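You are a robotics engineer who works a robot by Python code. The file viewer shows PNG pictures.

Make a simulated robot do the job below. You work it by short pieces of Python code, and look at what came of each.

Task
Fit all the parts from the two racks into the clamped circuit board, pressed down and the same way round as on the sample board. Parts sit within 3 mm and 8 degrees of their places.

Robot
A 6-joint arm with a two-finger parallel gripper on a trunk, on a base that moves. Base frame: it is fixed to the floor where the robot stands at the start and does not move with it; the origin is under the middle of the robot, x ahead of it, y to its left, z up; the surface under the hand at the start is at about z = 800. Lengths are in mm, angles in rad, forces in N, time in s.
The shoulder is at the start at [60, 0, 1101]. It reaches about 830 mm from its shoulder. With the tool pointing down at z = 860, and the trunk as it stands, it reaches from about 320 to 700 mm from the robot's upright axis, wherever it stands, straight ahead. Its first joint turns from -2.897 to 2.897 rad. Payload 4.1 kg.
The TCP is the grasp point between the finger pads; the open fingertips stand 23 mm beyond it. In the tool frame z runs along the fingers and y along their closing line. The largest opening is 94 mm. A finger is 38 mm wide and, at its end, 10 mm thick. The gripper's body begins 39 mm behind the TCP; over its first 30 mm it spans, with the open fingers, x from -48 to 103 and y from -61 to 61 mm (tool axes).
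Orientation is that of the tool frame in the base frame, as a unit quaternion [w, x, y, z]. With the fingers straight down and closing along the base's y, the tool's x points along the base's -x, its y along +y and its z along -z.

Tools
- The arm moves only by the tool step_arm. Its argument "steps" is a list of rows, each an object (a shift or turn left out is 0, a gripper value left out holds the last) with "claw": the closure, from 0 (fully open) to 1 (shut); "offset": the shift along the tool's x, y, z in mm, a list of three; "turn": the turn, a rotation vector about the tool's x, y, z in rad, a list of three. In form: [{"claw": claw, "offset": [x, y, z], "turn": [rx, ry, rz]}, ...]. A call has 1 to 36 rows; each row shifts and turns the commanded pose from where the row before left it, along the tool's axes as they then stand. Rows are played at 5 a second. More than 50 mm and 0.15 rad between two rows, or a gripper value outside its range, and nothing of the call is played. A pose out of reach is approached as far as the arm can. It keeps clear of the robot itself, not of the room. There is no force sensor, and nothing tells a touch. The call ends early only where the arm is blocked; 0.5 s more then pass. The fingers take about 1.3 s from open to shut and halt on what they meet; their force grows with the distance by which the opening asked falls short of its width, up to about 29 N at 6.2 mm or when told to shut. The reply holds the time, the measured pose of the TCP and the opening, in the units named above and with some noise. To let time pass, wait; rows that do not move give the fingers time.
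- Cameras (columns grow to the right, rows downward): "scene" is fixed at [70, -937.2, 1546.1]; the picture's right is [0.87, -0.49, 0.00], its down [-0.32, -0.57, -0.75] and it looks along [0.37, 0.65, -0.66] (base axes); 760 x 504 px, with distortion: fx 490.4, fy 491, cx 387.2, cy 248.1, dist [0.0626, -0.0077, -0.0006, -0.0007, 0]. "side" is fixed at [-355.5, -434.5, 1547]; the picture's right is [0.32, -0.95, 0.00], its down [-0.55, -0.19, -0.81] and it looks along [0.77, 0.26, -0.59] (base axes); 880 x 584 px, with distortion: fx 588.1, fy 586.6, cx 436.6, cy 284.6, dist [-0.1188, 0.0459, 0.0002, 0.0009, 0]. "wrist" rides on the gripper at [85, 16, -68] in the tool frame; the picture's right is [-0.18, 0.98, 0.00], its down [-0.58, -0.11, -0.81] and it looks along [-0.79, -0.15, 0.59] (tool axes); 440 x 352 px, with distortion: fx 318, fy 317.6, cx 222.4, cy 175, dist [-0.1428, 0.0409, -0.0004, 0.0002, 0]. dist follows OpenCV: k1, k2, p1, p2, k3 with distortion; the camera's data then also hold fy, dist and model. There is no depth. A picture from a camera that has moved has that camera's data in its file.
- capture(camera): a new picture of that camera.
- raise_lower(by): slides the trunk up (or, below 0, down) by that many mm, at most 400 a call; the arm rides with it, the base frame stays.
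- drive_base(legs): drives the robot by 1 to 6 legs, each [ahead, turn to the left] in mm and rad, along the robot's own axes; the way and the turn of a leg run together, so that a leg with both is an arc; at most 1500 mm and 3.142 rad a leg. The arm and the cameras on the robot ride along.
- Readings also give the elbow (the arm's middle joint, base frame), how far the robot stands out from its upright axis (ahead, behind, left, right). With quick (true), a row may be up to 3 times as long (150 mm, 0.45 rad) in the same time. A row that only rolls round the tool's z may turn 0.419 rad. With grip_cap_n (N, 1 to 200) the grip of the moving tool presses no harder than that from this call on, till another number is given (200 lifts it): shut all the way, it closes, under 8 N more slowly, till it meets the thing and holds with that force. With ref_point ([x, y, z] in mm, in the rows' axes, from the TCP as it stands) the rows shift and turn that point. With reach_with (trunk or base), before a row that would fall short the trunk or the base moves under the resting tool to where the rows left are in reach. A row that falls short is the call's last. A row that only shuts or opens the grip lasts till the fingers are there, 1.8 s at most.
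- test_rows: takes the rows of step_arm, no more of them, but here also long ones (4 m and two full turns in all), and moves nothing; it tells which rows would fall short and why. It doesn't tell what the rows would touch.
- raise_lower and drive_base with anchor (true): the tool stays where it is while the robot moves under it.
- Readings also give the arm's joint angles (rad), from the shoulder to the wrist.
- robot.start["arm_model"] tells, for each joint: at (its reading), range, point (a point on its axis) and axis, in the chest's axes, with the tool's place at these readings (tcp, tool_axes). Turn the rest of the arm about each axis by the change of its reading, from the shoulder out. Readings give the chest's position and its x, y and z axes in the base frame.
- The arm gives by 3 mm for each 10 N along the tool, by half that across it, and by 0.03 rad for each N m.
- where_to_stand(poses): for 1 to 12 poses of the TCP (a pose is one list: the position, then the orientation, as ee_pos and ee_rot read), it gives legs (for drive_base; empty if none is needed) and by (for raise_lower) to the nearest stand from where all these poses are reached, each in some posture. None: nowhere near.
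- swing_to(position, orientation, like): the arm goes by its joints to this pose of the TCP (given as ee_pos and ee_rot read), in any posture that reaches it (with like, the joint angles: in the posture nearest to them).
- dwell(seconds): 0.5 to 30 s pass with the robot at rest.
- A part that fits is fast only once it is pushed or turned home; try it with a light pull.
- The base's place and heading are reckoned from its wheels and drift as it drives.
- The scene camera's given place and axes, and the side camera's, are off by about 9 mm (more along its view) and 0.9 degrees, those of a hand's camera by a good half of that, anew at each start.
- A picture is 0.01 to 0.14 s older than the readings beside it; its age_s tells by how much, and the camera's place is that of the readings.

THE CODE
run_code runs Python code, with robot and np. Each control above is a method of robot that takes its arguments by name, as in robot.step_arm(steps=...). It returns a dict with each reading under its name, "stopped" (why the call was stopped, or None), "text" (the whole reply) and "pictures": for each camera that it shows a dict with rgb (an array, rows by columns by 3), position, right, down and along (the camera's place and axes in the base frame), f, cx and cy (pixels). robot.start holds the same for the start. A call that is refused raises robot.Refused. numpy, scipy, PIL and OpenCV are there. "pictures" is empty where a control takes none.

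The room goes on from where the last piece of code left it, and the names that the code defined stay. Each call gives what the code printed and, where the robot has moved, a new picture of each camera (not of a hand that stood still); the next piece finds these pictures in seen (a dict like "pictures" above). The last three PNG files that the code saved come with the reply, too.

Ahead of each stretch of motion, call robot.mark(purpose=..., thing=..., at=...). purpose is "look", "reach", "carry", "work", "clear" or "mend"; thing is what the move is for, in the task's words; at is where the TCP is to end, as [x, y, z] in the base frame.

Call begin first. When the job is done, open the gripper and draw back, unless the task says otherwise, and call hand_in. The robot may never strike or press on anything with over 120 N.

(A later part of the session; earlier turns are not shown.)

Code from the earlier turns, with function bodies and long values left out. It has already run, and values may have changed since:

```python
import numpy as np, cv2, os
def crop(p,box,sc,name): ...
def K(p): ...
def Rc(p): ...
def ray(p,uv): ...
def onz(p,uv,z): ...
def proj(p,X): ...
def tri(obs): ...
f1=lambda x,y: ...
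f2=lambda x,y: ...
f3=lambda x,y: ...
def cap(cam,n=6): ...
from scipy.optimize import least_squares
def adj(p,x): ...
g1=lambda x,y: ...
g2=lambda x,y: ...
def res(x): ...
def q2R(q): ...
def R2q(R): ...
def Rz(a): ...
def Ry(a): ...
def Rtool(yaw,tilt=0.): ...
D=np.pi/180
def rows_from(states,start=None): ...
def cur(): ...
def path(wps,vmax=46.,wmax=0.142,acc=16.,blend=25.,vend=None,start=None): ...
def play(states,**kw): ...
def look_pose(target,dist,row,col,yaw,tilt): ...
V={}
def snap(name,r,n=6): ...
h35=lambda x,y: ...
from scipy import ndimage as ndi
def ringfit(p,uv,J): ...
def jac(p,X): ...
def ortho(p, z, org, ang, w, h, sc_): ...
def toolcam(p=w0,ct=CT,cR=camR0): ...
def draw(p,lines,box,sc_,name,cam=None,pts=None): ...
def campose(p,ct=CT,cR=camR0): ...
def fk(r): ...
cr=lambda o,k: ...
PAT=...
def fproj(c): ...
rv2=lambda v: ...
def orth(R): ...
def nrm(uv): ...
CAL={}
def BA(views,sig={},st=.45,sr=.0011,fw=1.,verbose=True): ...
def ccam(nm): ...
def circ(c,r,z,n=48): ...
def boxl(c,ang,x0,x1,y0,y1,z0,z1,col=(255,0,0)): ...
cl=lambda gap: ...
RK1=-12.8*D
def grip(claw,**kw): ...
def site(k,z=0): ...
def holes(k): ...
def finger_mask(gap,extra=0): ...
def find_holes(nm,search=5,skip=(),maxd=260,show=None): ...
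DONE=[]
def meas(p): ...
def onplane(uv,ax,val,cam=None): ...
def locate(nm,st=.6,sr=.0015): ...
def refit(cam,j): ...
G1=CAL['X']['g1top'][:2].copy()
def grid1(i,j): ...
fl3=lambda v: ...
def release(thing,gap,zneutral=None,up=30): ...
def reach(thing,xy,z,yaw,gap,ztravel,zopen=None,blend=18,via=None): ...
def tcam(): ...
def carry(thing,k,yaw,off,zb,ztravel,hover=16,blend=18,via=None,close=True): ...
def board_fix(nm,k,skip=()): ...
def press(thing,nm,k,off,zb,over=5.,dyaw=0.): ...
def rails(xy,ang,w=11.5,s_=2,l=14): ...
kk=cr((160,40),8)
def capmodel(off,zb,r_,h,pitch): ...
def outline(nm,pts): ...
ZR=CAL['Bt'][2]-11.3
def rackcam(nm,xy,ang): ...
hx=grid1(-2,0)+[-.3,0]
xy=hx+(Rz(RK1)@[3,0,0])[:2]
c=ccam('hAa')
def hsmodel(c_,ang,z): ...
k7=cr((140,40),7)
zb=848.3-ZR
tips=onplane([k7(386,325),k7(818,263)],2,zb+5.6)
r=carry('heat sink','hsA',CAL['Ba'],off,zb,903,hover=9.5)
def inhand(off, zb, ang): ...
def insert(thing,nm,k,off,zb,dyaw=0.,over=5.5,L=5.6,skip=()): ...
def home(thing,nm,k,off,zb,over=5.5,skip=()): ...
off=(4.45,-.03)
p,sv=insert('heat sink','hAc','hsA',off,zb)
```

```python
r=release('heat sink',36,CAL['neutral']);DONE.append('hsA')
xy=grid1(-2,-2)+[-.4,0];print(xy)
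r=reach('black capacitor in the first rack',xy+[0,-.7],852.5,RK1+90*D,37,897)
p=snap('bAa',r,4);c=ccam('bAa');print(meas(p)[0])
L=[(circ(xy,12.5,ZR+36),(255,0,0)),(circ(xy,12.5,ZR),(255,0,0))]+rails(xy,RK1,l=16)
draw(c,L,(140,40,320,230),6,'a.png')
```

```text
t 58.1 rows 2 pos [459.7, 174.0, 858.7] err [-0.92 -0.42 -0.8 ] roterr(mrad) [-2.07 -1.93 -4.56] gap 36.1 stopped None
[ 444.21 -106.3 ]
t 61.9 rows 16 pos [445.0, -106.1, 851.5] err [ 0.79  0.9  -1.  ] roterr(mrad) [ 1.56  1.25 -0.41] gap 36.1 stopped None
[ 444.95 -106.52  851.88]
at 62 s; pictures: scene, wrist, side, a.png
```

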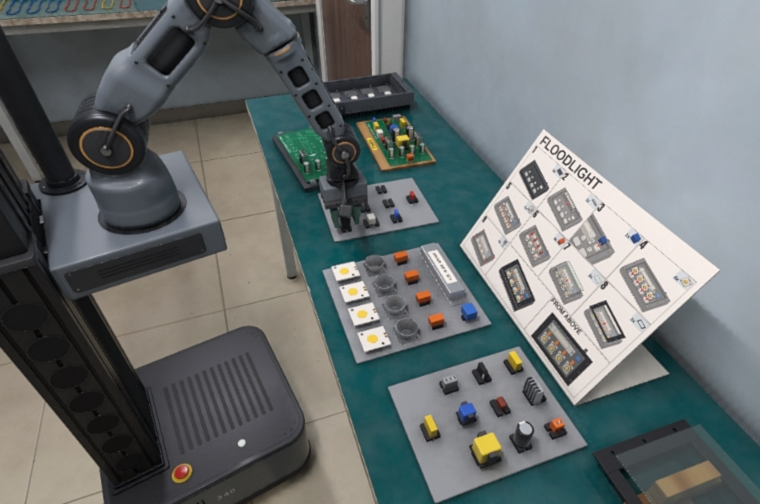

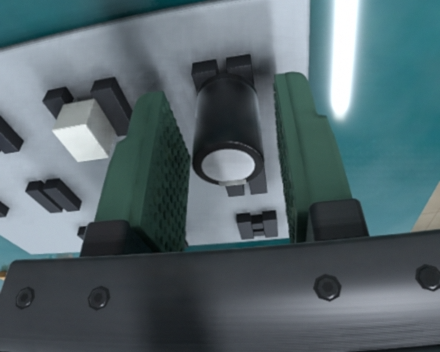

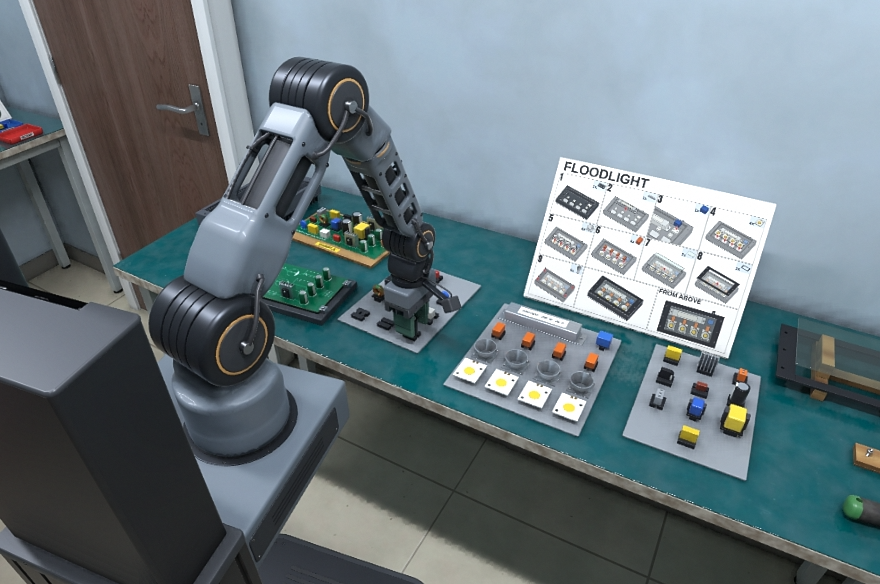

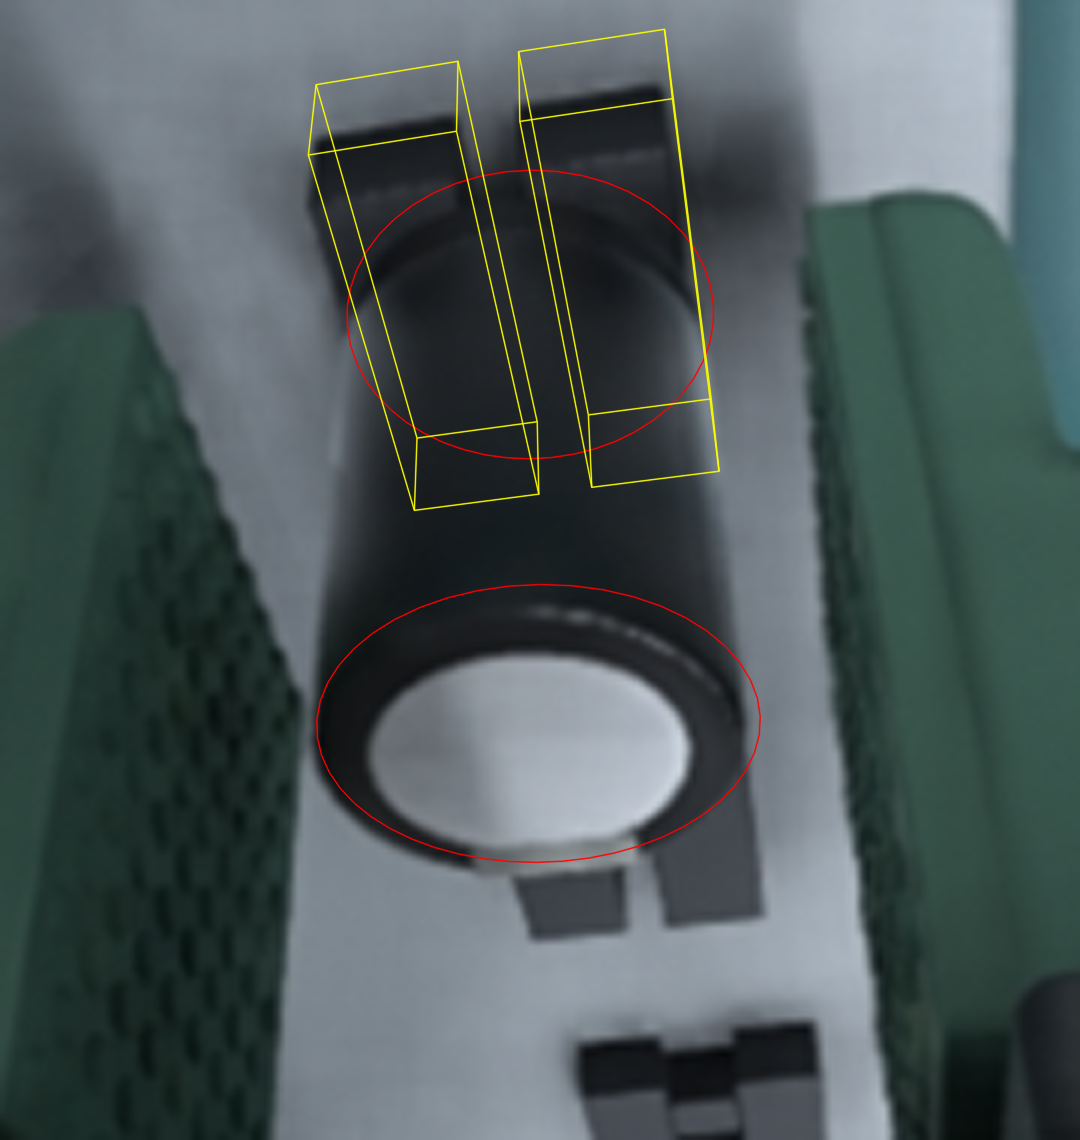

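```python
k6=cr((140,40),6);zb=39.0
for H in(35,36,37):print(H,onplane([k6(529,751),k6(369,755),k6(691,748)],2,zb-H))
print('bottom apex',onplane([k6(505,201)],2,zb))
print('rail near bottom',onplane([k6(313,141),k6(456,117),k6(519,108),k6(661,86)],2,zb+8))
print('rail near top',onplane([k6(380,193),k6(600,159)],2,zb))
print('g2 rail far top',onplane([k6(532,939),k6(627,931),k6(667,926),k6(764,916)],2,zb))
print('hs rail near bottom',onplane([k6(577,1044),k6(660,1038),k6(735,1029),k6(815,1022)],2,zb+8))
print('--- same in g2a, zb 33.7, pins about -0.55')
print('rail near bottom',onplane([kk(241,224),kk(430,194),kk(514,181),kk(709,151)],2,33.7+8))
print('rail near top',onplane([kk(330,296),kk(620,256)],2,33.7),'far top',onplane([kk(774,666)],2,33.7))
print('hs rail near bottom',onplane([kk(468,1003),kk(760,962),kk(865,955)],2,33.7+8))
crop(V['bAa'],(180,45,270,105),14,'a.png')
im=np.clip(V['bAa']['f32'][45:105,180:270]*3,0,255).astype(np.uint8);crop(im,(0,0,90,60),14,'a.png')
```

```text
35 [[-2.82 -0.19  4.  ]
 [-1.56 -9.43  4.  ]
 [-4.18  9.11  4.  ]]
36 [[-1.56  0.01  3.  ]
 [-0.32 -9.09  3.  ]
 [-2.9   9.17  3.  ]]
37 [[-0.3   0.21  2.  ]
 [ 0.92 -8.76  2.  ]
 [-1.62  9.24  2.  ]]
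bottom apex [[10.11  0.73 39.  ]]
rail near bottom [[ 11.6  -12.16  47.  ]
 [ 11.7   -2.3   47.  ]
 [ 11.64   1.96  47.  ]
 [ 11.71  11.46  47.  ]]
rail near top [[12.15 -7.06 39.  ]
 [12.23  7.19 39.  ]]
g2 rail far top [[-77.25 -11.81  39.  ]
 [-77.45  -2.19  39.  ]
 [-77.24   1.86  39.  ]
 [-77.14  11.55  39.  ]]
hs rail near bottom [[-113.52  -12.23   47.  ]
 [-113.85   -2.38   47.  ]
 [-113.32    6.53   47.  ]
 [-113.4    15.89   47.  ]]
--- same in g2a, zb 33.7, pins about -0.55
rail near bottom [[ 13.17 -12.24  41.7 ]
 [ 13.17  -2.82  41.7 ]
 [ 13.18   1.3   41.7 ]
 [ 13.25  10.74  41.7 ]]
rail near top [[13.85 -7.25 33.7 ]
 [13.68  6.28 33.7 ]] far top [[-13.62  10.71  33.7 ]]
hs rail near bottom [[-49.53 -12.83  41.7 ]
 [-48.58   7.04  41.7 ]
 [-49.04  13.98  41.7 ]]
at 62 s; pictures: a.png
```

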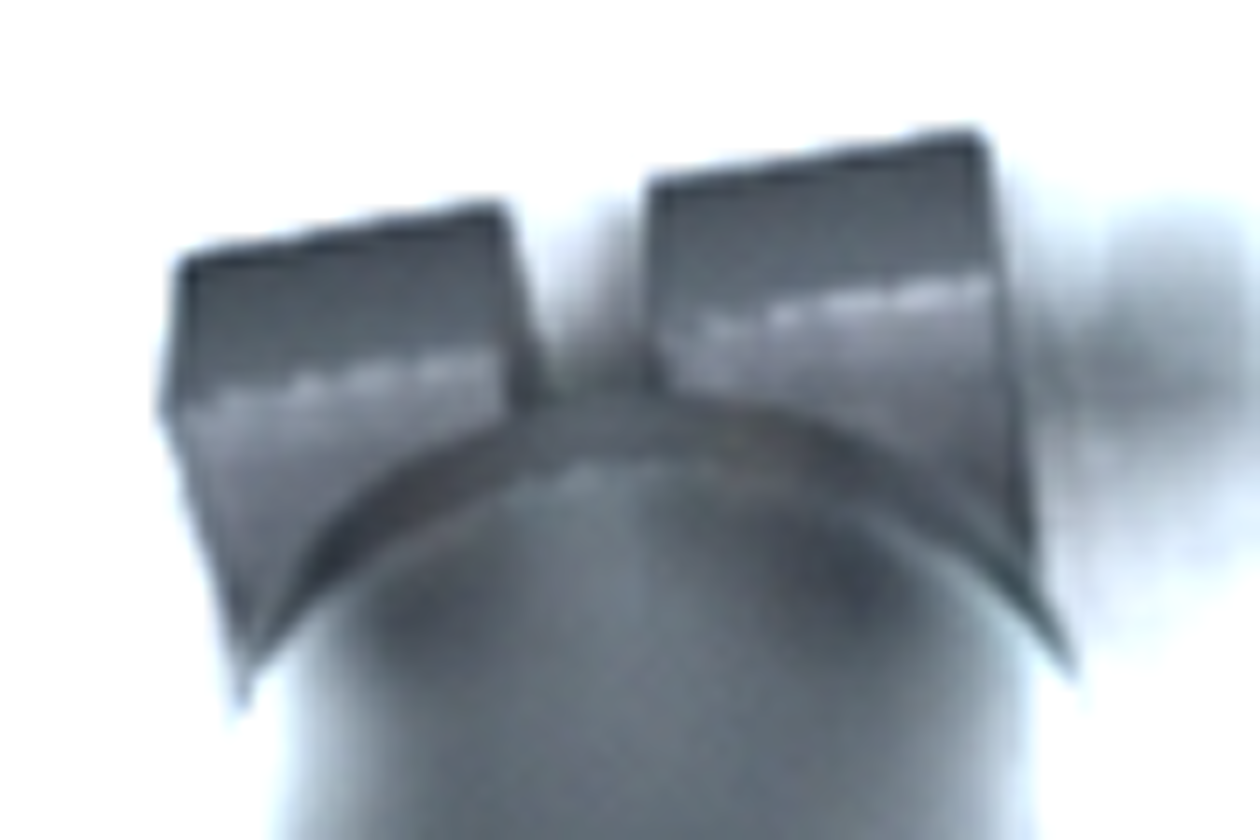

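```python
off=(-1.8,0)
r=carry('black capacitor','bkF',CAL['Ba']-90*D,off,zb,913,hover=9.5)
p=snap('bAc',r,6);sv=board_fix('bAc','bkF')
draw(p,capmodel((-1.55,0),zb,12.5,36,10),(160,40,300,200),7,'a.png',cam=tcam())
```

```text
t 62.9 rows 1 pos [445.1, -106.2, 851.5] err [ 0.89  0.8  -1.  ] roterr(mrad) [ 0.32  2.81 -0.41] gap 23.8 stopped None
t 68.8 rows 27 pos [543.4, 214.2, 872.4] err [ 1.51  0.47 -0.46] roterr(mrad) [ 0.    0.   -0.68] gap 23.4 stopped None
bAc holes 8 of 8 shift px [ 0.9  -0.38] ['bkM0', 'bkM1', 'blueT0', 'bridge0', 'red0', 'red1', 'white0', 'white1']
bAc located [542.55 214.25 872.32] d [-0.96 -0.32 -0.47] [-0.41 -1.34  0.56] rms px 0.05 sd [0.06 0.08 0.13] vs cmd [ 0.66  0.51 -0.54]
site in tool [-2.32 -0.74 47.96] board y axis angle in tool -0.08 deg tilt mrad [-0.49  2.56]
at 69 s; pictures: scene, wrist, side, a.png
```

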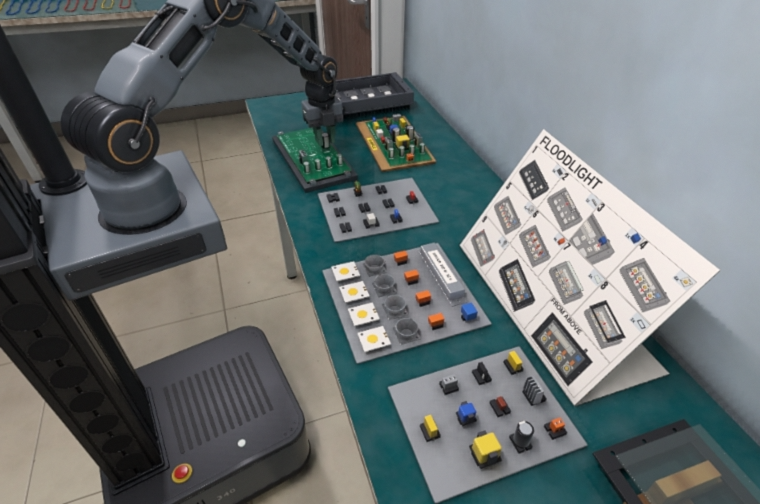

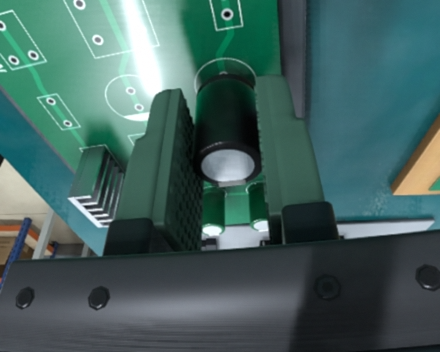

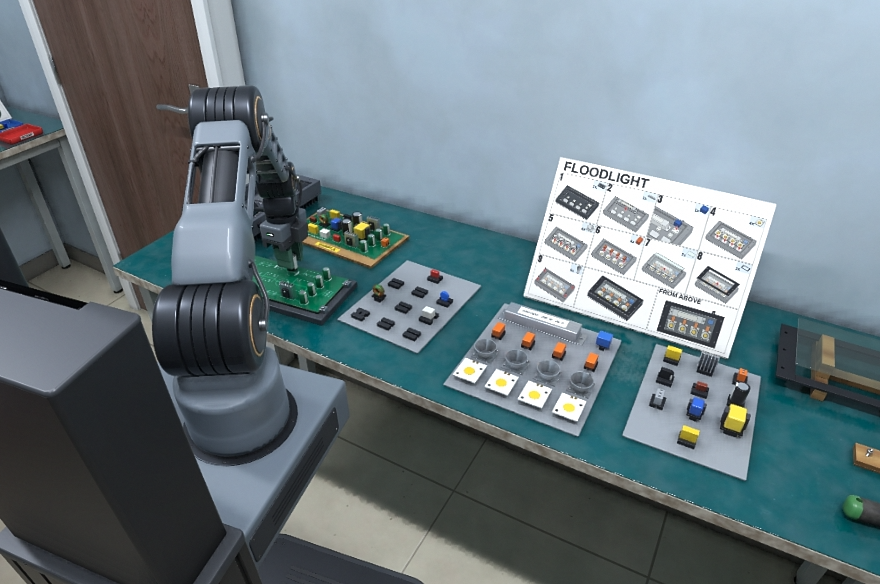

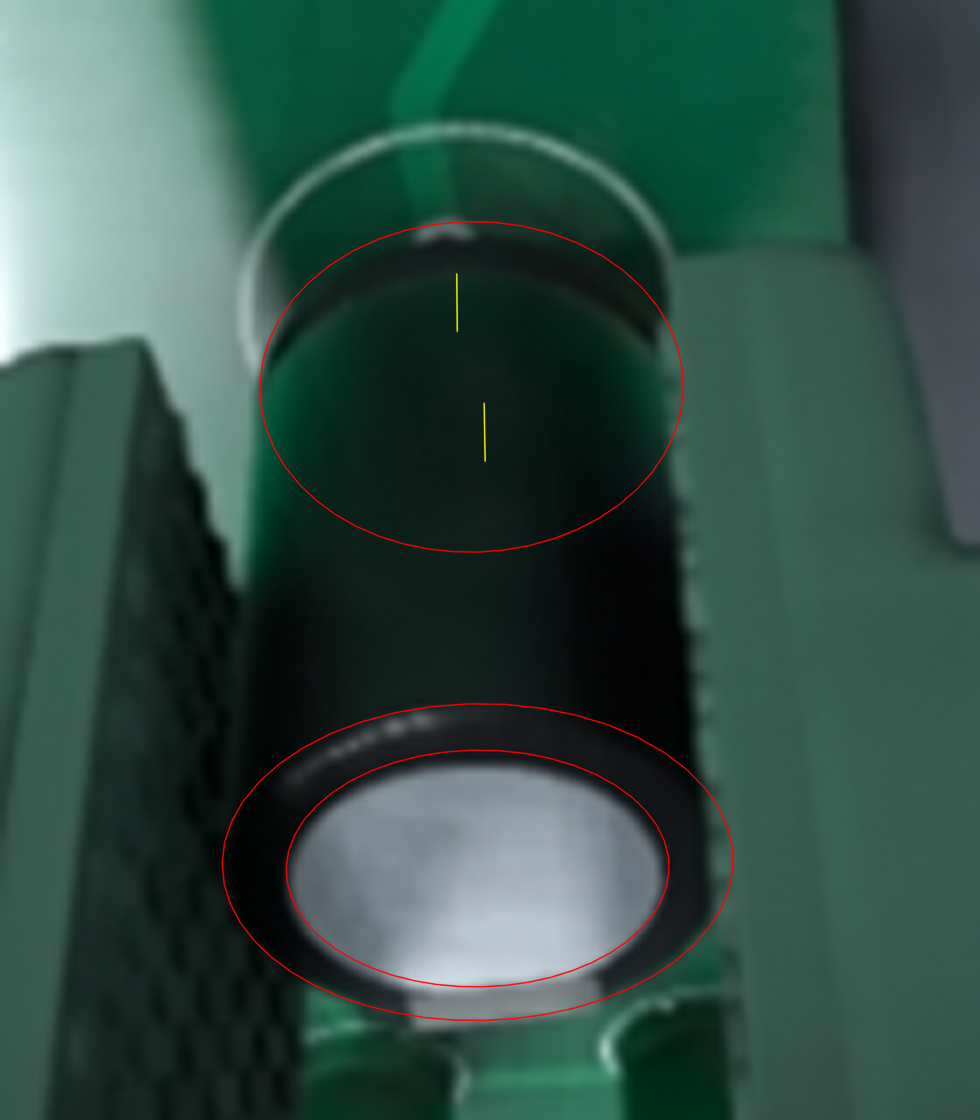

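```python
off=(-1.95,-.05)
p,sv=insert('black capacitor','bAc','bkF',off,zb)
draw(p,capmodel(off,zb,12.5,36,10),(160,40,300,200),6,'a.png',cam=tcam())
```

```text
correction [-0.69 -0.33 -8.96]
t 69.9 rows 3 pos [542.8, 214.7, 866.5] err [1.6 1.3 0.2] roterr(mrad) [-0.1  -2.83 -0.68] gap 23.4 stopped None
bAc1 holes 7 of 7 shift px [ 0.68 -1.89] ['bkM0', 'bkM1', 'blueT0', 'bridge0', 'red0', 'red1', 'white1']
bAc1 located [541.85 213.59 867.52] d [-0.55 -0.45  0.56] [-0.28 -1.08  0.43] rms px 0.06 sd [0.05 0.08 0.12] vs cmd [0.65 0.18 1.22]
site in tool [-1.61 -0.11 43.16] board y axis angle in tool -0.05 deg tilt mrad [-0.56  3.29]
height over seat 4.16 offset [ 0.34 -0.06]
t 70.5 rows 2 pos [541.6, 213.7, 862.3] err [0.4 0.3 3.9] roterr(mrad) [-1.46 -1.36 -0.68] gap 23.4 stopped None
bAc2 holes 7 of 7 shift px [ 0.71 -1.21] ['bkM1', 'blueT0', 'blueT1', 'bridge0', 'red0', 'red1', 'white1']
bAc2 located [541.86 213.64 862.61] d [-0.68 -0.47  0.  ] [-0.38 -1.29  0.26] rms px 0.05 sd [0.05 0.07 0.11] vs cmd [0.67 0.24 4.22]
site in tool [-1.67 -0.11 38.25] board y axis angle in tool -0.02 deg tilt mrad [-0.72  3.54]
height over seat -0.75 offset [ 0.28 -0.06]
at 71 s; pictures: scene, wrist, side, a.png
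```

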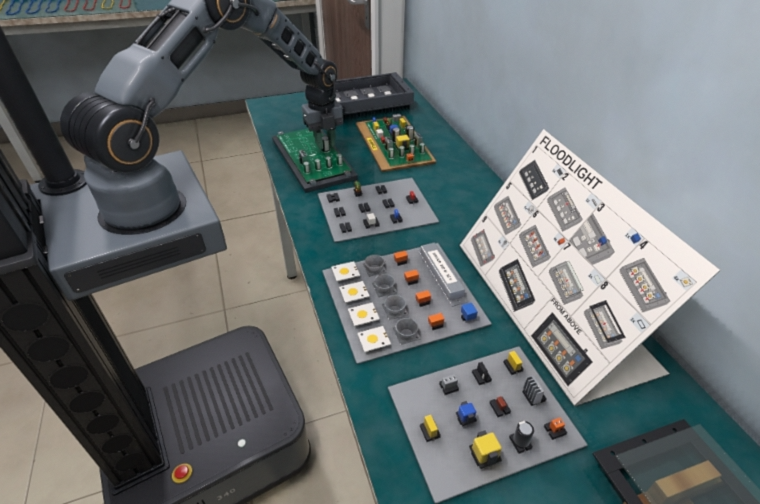

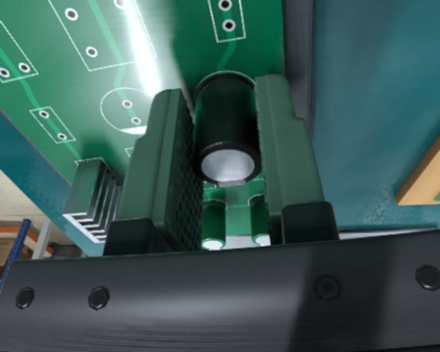

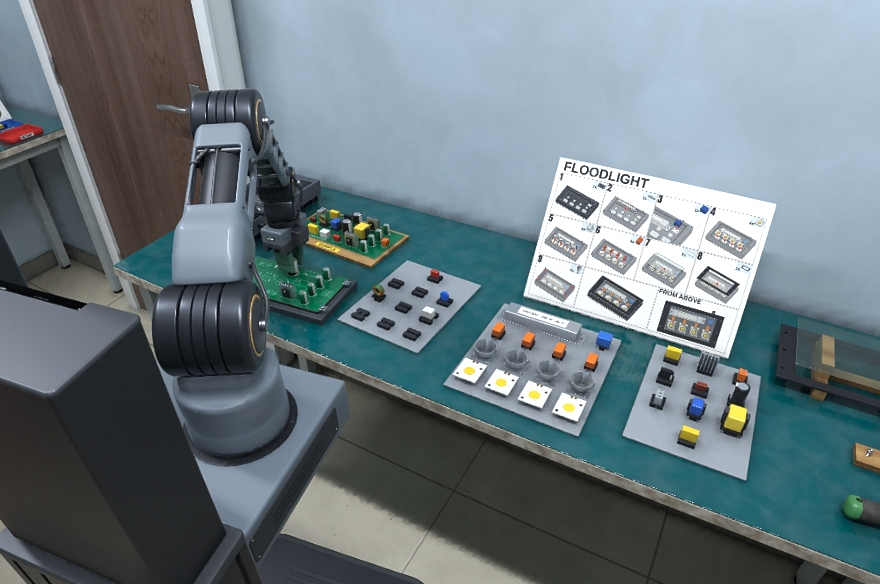

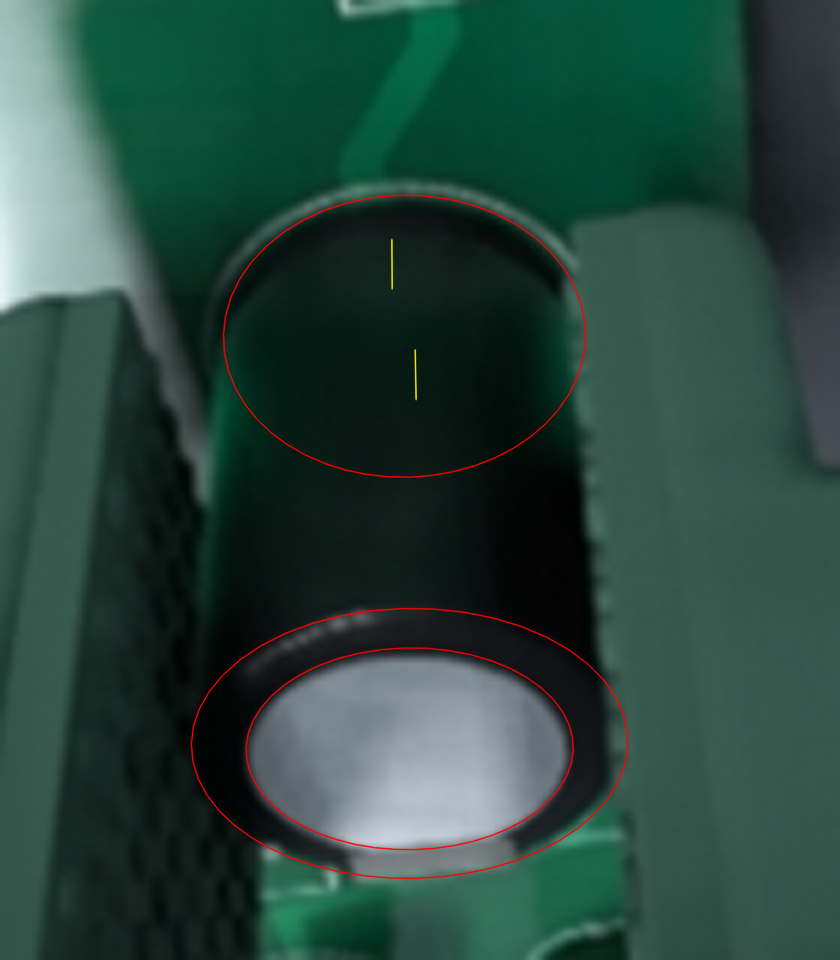

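```python
r=release('black capacitor',30,CAL['neutral']-.7);DONE.append('bkF')
xy=grid1(1,-1)+[-.2,0];print(xy)
r=reach('red film capacitor',xy+[0,-.7],842.5,RK1-90*D,21,897,blend=22)
p=snap('ra',r,6);c=ccam('ra');print(meas(p)[0])
L=boxl(xy,RK1,-4.5,4.5,-10,10,ZR,ZR+16)+rails(xy,RK1)
draw(c,L,(170,55,290,175),9,'a.png')
crop(p,(170,55,290,175),9,'b.png')
```

```text
t 71.4 rows 2 pos [542.0, 214.3, 862.6] err [ 0.8  0.9 -0.6] roterr(mrad) [-1.46 -1.36 -0.68] gap 29.8 stopped None
[639.52 -87.05]
t 74.4 rows 13 pos [638.3, -87.2, 841.5] err [-1.22  0.55 -1.  ] roterr(mrad) [-2.5   3.13 -1.97] gap 20.6 stopped None
[638.98 -87.83 842.49]
at 74 s; pictures: scene, wrist, side, a.png, b.png
```

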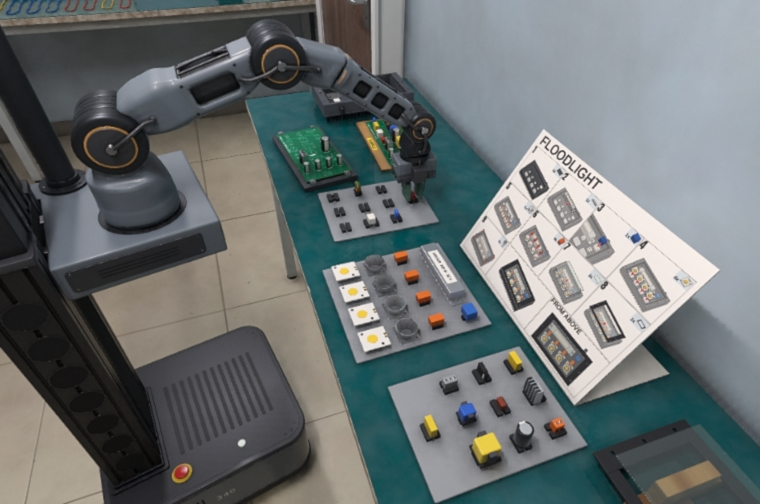

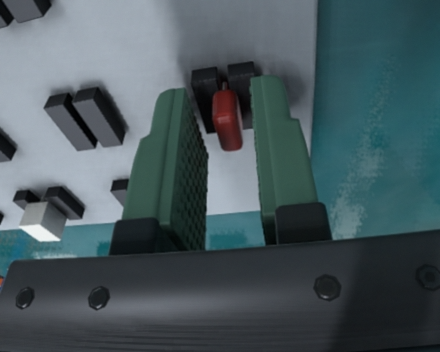

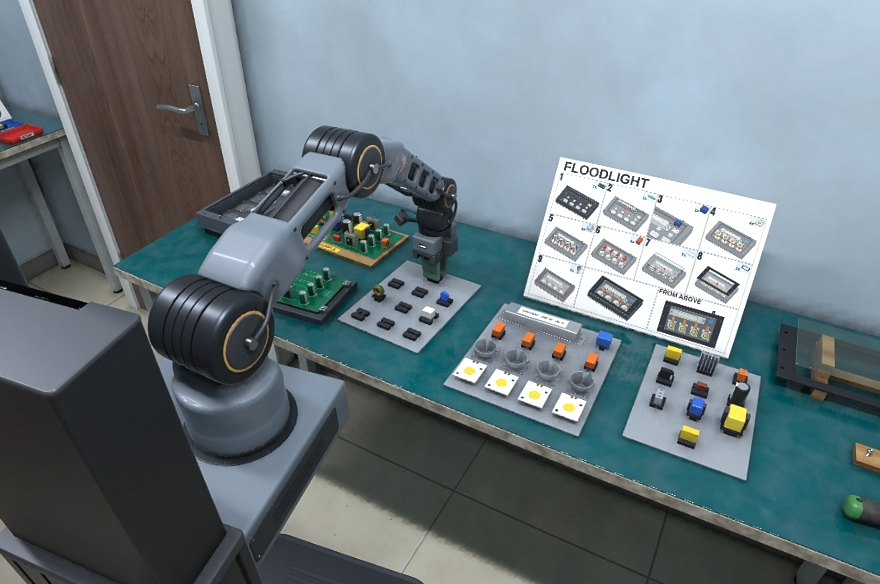

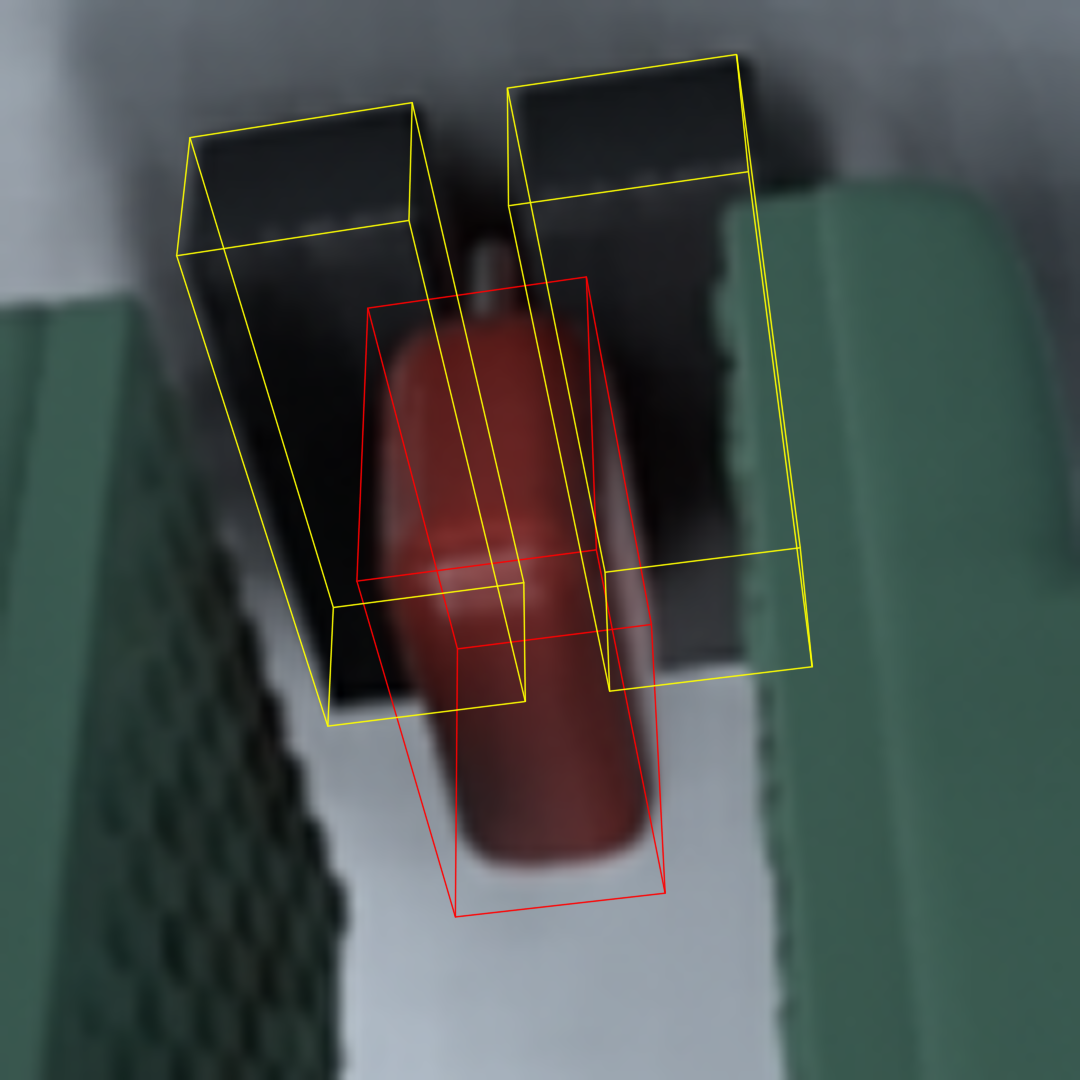

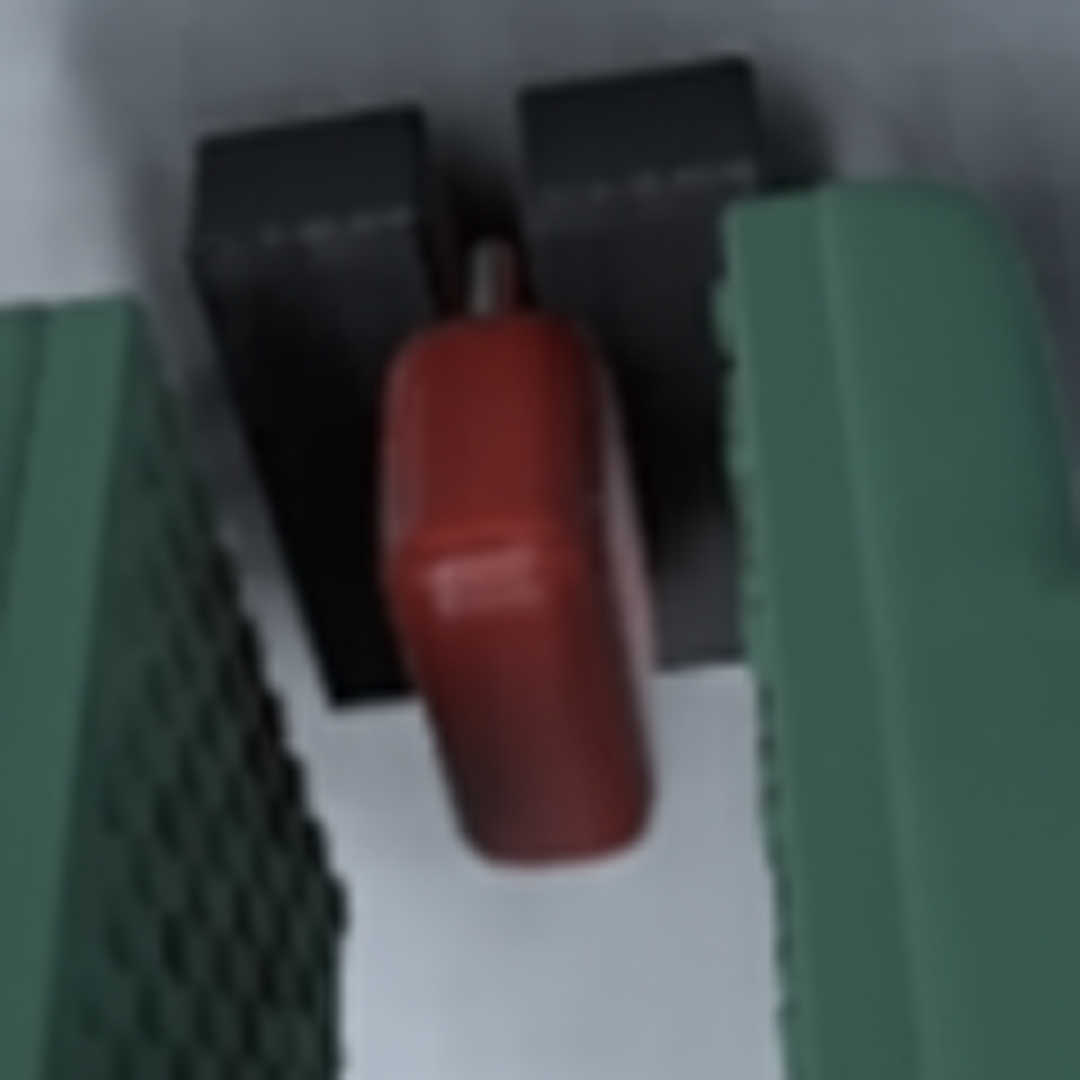

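```python
RP=dict(w=11.7,s=2.05,l=13.8,h=7.6)
def boxpts(x0,x1,y0,y1,z0,z1): return np.array([[x,y,z] for x in(x0,x1) for y in(y0,y1) for z in(z0,z1)],float)
def rail_edges(nm,t,R,cells,blocks,search=3.5):
    """t,R: tool pose in the rack frame (z=0 rail tops). cells: rail centres; blocks: boxes that hide things"""
    p=V[nm];img=cv2.cvtColor(p['f32'].astype(np.float32),cv2.COLOR_RGB2GRAY)
    pr=lambda X:fproj(((X-t)@R-CAL['ct'])@CAL['cR'].T)
    def vis(X):
        c=((X-t)@R-CAL['ct'])@CAL['cR'].T;return (c[:,2]>20).all() and (np.hypot(c[:,0],c[:,1])/c[:,2]<1.25).all()
    occ=cv2.dilate(finger_mask(p['r']['finger_gap']),np.ones((9,9),np.uint8))
    for B in blocks:
        if vis(B):
            m=np.zeros_like(occ);cv2.fillConvexPoly(m,cv2.convexHull(np.round(pr(B)).astype(np.int32)),1);occ|=cv2.dilate(m,np.ones((7,7),np.uint8))
    sg=boxpts(0,1,-1,1,-1,0);bx=[]
    for c in cells:
        for side in(-1,1):
            Q=np.c_[np.tile(c,(8,1)),np.full(8,side),sg]
            X=railX(Q,RP)
            if vis(X) and np.linalg.norm(X.mean(0)-t)<170: bx.append((Q,X,pr(X)))
    out=[]
    for i,(Q,X,U) in enumerate(bx):
        m=occ.copy()
        for j,b in enumerate(bx):
            if j!=i:
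                mm=np.zeros_like(m);cv2.fillConvexPoly(mm,cv2.convexHull(np.round(b[2]).astype(np.int32)),1);m|=cv2.dilate(mm,np.ones((5,5),np.uint8))
        h=cv2.convexHull(U.astype(np.float32),returnPoints=False).ravel()
        for a,b in zip(h,np.roll(h,-1)):
            ln=np.linalg.norm(U[a]-U[b])
            if ln<9: continue
            n=np.array([U[b,1]-U[a,1],U[a,0]-U[b,0]])/ln
            if n@(U[a]-U.mean(0))<0:n=-n
            for f in np.linspace(3/ln,1-3/ln,max(2,int(ln/3))):
                q=Q[a]*(1-f)+Q[b]*f;u=pr(railX(q[None],RP))[0];o=u+n*3.5
                if not(4<u[0]<435 and 4<u[1]<347) or m[int(round(o[1])),int(round(o[0]))] or occ[int(round(u[1])),int(round(u[0]))]:continue
                ss=np.arange(-search-1,search+1.01,.1);pf=ndi.map_coordinates(img,[u[1]+ss*n[1],u[0]+ss*n[0]],order=3,mode='nearest') if False else cv2.remap(img,(u[0]+ss*n[0]).astype(np.float32)[None],(u[1]+ss*n[1]).astype(np.float32)[None],cv2.INTER_CUBIC)[0]
                gr=ndi.gaussian_filter1d(pf,5,order=1)[10:-10]*10;k=gr.argmax()
                if gr[k]>9 and 0<k<len(gr)-1: out.append((q,u+n*ss[10+k],n,min(1,gr[k]/25)))
    return out
def railX(Q,P_):
    return np.c_[Q[:,0]+Q[:,2]*(P_['s']+Q[:,3]*(P_['w']-P_['s'])),Q[:,1]+Q[:,4]*P_['l'],Q[:,5]*P_['h']]
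def rail_fit(jobs,free=False,st=.8,sr=.002,verbose=True):
    """jobs: (view, origin xy, heading, cells, blocks)"""
    T0=[];T=[]
    for nm,org,ang,cells,blocks in jobs:
        t,R=meas(V[nm]);T0.append((Rz(ang).T@(t-np.r_[org,ZR]),Rz(ang).T@R))
    x=np.zeros(6*len(jobs)+5);keys=['w','s','l','h']
    for it in range(3):
        E=[rail_edges(j[0],T0[i][0]+x[6*i:6*i+3],rv2(x[6*i+3:6*i+6])@T0[i][1],j[3],j[4],search=(4.5,2.5,1.8)[it]) for i,j in enumerate(jobs)]
        E=[[np.array(a) for a in zip(*e)] for e in E];P0=dict(RP)
        def f(x):
            P_={k:P0[k]+x[-5+i] for i,k in enumerate(keys)};r=[x[-5:-1]/(.5 if free else .002),[(x[-1]-RP.get('g',0))/(.3 if free else .05)]]
            for i,e in enumerate(E):
                d=x[6*i:6*i+6];t=T0[i][0]+d[:3];R=rv2(d[3:])@T0[i][1]
                u=fproj(((railX(e[0],P_)-t)@R-CAL['ct'])@CAL['cR'].T)
                r+=[(((e[1]-u)*e[2]).sum(1)-x[-1])*e[3]/.45,d[:3]/st,d[3:5]/sr,d[5:]/(sr*2)]
            return np.concatenate(r)
        x[-5:-1]=0;o=least_squares(f,x,loss='soft_l1',f_scale=.7,x_scale='jac');x=o.x
        if free:
            for i,k in enumerate(keys):RP[k]=P0[k]+x[-5+i]
    if free:RP['g']=x[-1];print(RP)
    sd_=np.sqrt(np.diag(np.linalg.inv(o.jac.T@o.jac)));res_=[]
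    for i,j in enumerate(jobs):
        d=x[6*i:6*i+6];t=T0[i][0]+d[:3];R=rv2(d[3:])@T0[i][1];res_.append((t,R))
        CAL['pose'][j[0]]=(Rz(j[2])@t+np.r_[j[1],ZR],Rz(j[2])@R)
        near=np.r_[np.round(t[:2]/62)*62,0]
        if verbose:print(j[0],'n',len(E[i][0]),'d',d[:3],d[3:]*1000,'sd',sd_[6*i:6*i+3],'cell in tool',R.T@(near-t))
    return res_
std1=[(0,0),(0,-1),(-1,-1),(-2,-1),(1,-1),(0,-2),(-2,-2)]
sz={(0,0):(8,8,26),(0,-1):(8,8,26),(-1,-1):(8,8,26),(-2,-1):(8,8,26),(1,-1):(4.5,10,16),(0,-2):(4,9,21),(-2,-2):(12.5,12.5,36),(-1,-2):(8,10.5,17),(-1,0):(9,13,34),(-2,0):(11,16,32)}
def blk(gone,sz=sz): return [boxpts(62*i-a,62*i+a,62*j-b,62*j+b,0,h) for (i,j),(a,b,h) in sz.items() if (i,j) not in gone]
cells1=62.*np.array(std1);gone=[];jobs=[]
for nm,c_ in(('g1a',(0,0)),('g3a',(-1,-1)),('g4a',(0,-1)),('g2a',(-2,-1)),('hAa',(-2,0)),('bAa',(-2,-2)),('ra',(1,-1))):
    jobs.append((nm,G1,RK1,cells1,blk(gone)));gone=gone+[c_]
rail_fit(jobs,free=True);
```

```text
{'w': np.float64(11.662863153150278), 's': np.float64(1.884469668601927), 'l': np.float64(13.789636400223761), 'h': np.float64(7.721027960543583), 'g': np.float64(-0.24881072498212845)}
g1a n 36 d [-0.34 -0.1  -0.47] [0.12 0.03 0.2 ] sd [0.15 0.37 0.55] cell in tool [-0.5  -0.72 32.55]
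g3a n 127 d [ 1.06 -0.83 -0.15] [-0.03 -0.78  0.7 ] sd [0.08 0.07 0.08] cell in tool [-0.27 -0.3  33.09]
g4a n 163 d [ 0.51 -1.15  0.55] [ 0.04 -1.58  1.5 ] sd [0.09 0.06 0.07] cell in tool [-0.04 -0.7  33.87]
g2a n 156 d [-0.06 -1.07 -0.43] [-0.56  1.99  1.98] sd [0.06 0.15 0.19] cell in tool [-0.65 -0.96 34.42]
hAa n 59 d [ 0.16 -0.56  0.27] [0.11 0.   2.89] sd [0.26 0.21 0.32] cell in tool [ 4.1   0.28 35.84]
bAa n 100 d [-0.34 -1.01 -0.58] [ 0.25 -0.09  0.76] sd [0.08 0.12 0.19] cell in tool [-1.1  -0.06 38.24]
ra n 92 d [-0.28 -0.35  0.04] [-0.03  0.26  1.95] sd [0.1  0.14 0.18] cell in tool [ 1.36  0.89 29.46]
at 74 s; pictures: none, as the robot has not moved
```

```python
k9=cr((170,55),9);zb=29.3
print(onplane([k9(492,243)],2,zb+5.6))
off=(1.1,0)
r=carry('red film capacitor','red',CAL['Ba']-90*D,off,zb,903,hover=9.5,blend=22)
p=snap('rc',r,6);sv=board_fix('rc','red')
def boxmodel(k,hx,hy,h): return boxl((0,0),0,-hx,hx,-hy,hy,0,h)+[(np.array([[x,y,0],[x,y,-5.6]]),(255,255,0)) for x,y in PAT[k]]
def show(p,k,off,zb,ang,dims,box=(170,55,290,175),sc_=9,gain=1.):
    q=dict(p);q['rgb']=np.clip(p['f32']*gain,0,255).astype(np.uint8)
    draw(q,inhand(off,zb,ang)(boxmodel(k,*dims)),box,sc_,'a.png',cam=tcam());crop(q,(195,60,260,105),16,'b.png')
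show(p,'red',off,zb,90*D,(4.5,10,16),gain=1.5)
```

```text
[[ 9.15  0.74 34.9 ]]
t 75.2 rows 1 pos [637.3, -87.2, 843.0] err [-2.22  0.55  0.5 ] roterr(mrad) [-4.06  1.88 -0.41] gap 8.1 stopped None
t 78.4 rows 14 pos [458.6, 218.5, 862.6] err [-1.31  1.81 -0.57] roterr(mrad) [-2.83  0.1  -0.68] gap 8.1 stopped None
rc holes 12 of 12 shift px [ 0.4  -1.43] ['bkM0', 'bkM1', 'hsB0', 'hsB1', 'orange1', 'red1', 'white0', 'white1', 'yelT0', 'yelT1', 'yelT2', 'yelT3']
rc located [459.48 217.58 863.84] d [-0.25 -0.57  0.3 ] [-0.35 -0.16 -0.18] rms px 0.03 sd [0.04 0.05 0.1 ] vs cmd [-0.42  0.89  0.68]
site in tool [ 0.39  0.47 39.47] board y axis angle in tool -0.10 deg tilt mrad [-3.37  0.34]
at 78 s; pictures: scene, wrist, side, a.png, b.png
```

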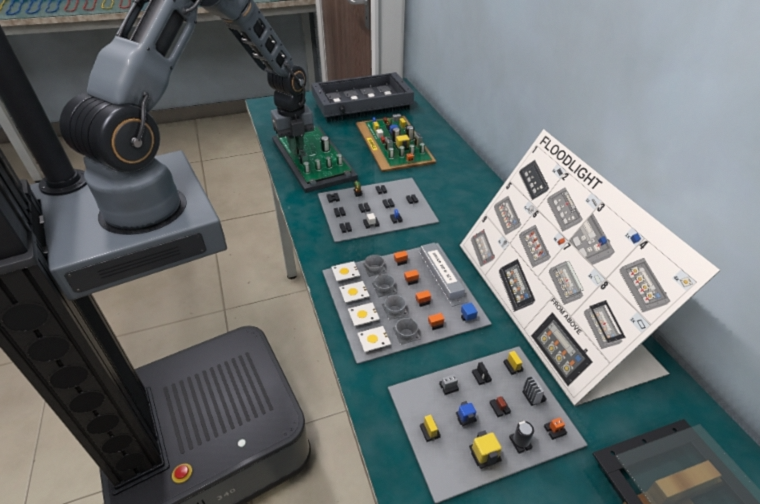

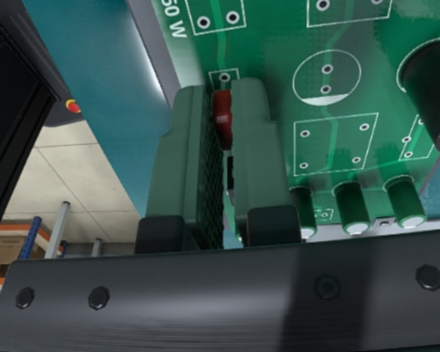

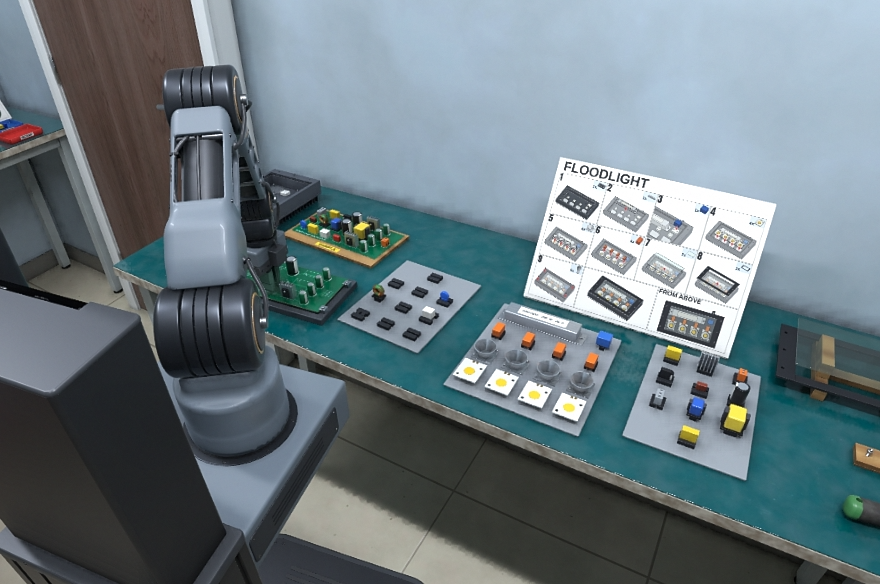

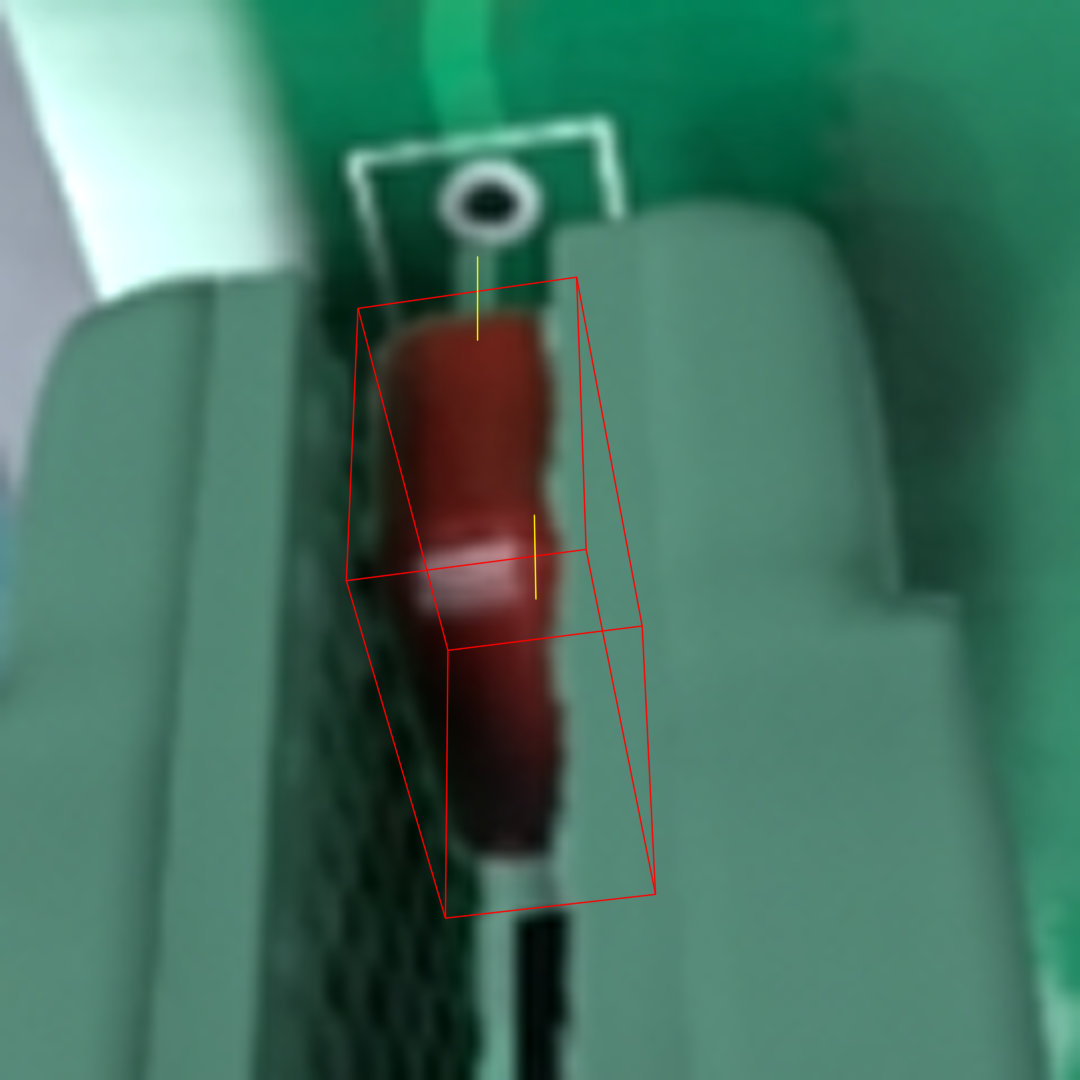

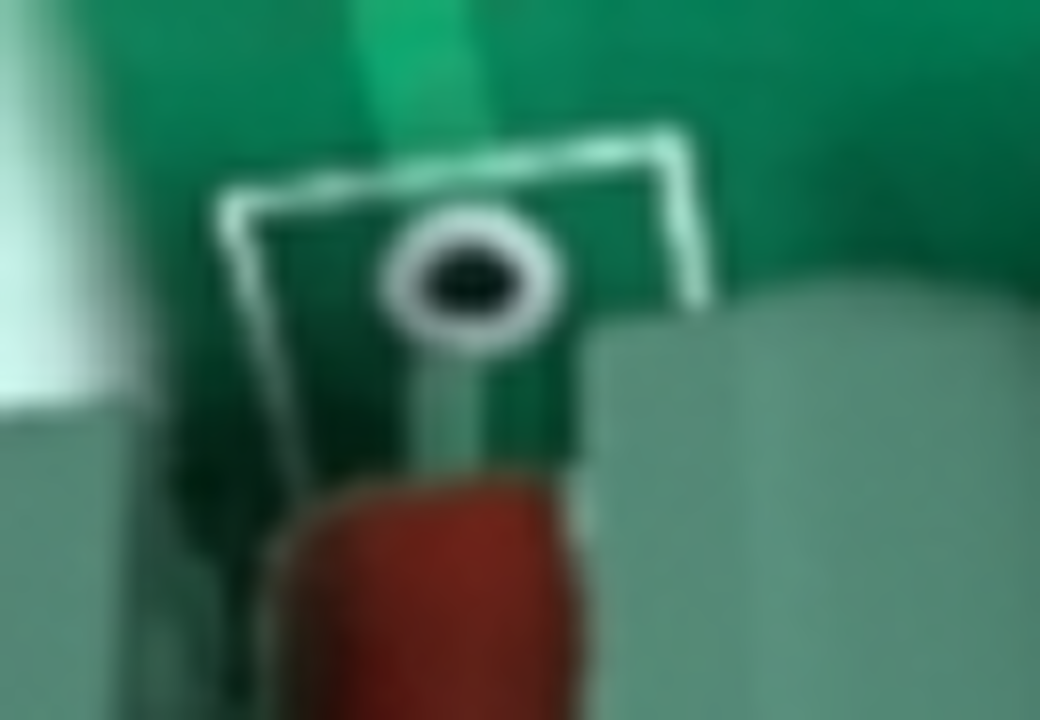

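```python
off=(1.1,-.1)
p,sv=insert('red film capacitor','rc','red',off,zb)
show(p,'red',off,zb,90*D,(4.5,10,16),gain=1.5,sc_=6)
```

```text
correction [  0.52  -0.79 -10.17]
t 79.4 rows 3 pos [460.0, 217.6, 857.4] err [-0.43  1.69  2.  ] roterr(mrad) [-2.83  0.1  -0.68] gap 8.1 stopped None
rc1 holes 11 of 11 shift px [ 0.25 -1.15] ['bkM1', 'blueT0', 'hsB0', 'hsB1', 'orange1', 'white0', 'white1', 'yelT0', 'yelT1', 'yelT2', 'yelT3']
rc1 located [459.97 216.65 857.69] d [-0.26 -0.32  0.32] [-0.66 -1.1   0.87] rms px 0.04 sd [0.04 0.05 0.09] vs cmd [-0.46  0.75  2.3 ]
site in tool [ 1.24 -0.1  33.32] board y axis angle in tool -0.06 deg tilt mrad [-2.79  0.96]
height over seat 4.02 offset [0.14 0.  ]
t 80.0 rows 2 pos [458.7, 217.9, 853.9] err [-1.73  1.99  6.4 ] roterr(mrad) [ 0.    0.   -0.68] gap 8.1 stopped None
rc2 holes 12 of 12 shift px [ 1.15 -0.91] ['bkM1', 'blueT0', 'blueT2', 'hsB0', 'hsB1', 'orange1', 'white0', 'white1', 'yelT0', 'yelT1', 'yelT2', 'yelT3']
rc2 located [459.98 216.69 854.29] d [-0.51 -0.72 -0.31] [-2.23 -0.81  0.96] rms px 0.06 sd [0.03 0.04 0.07] vs cmd [-0.44  0.78  6.79]
site in tool [ 1.18 -0.12 29.92] board y axis angle in tool -0.03 deg tilt mrad [-2.47  1.48]
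height over seat 0.62 offset [ 0.08 -0.02]
at 80 s; pictures: scene, wrist, side, a.png, b.png
```

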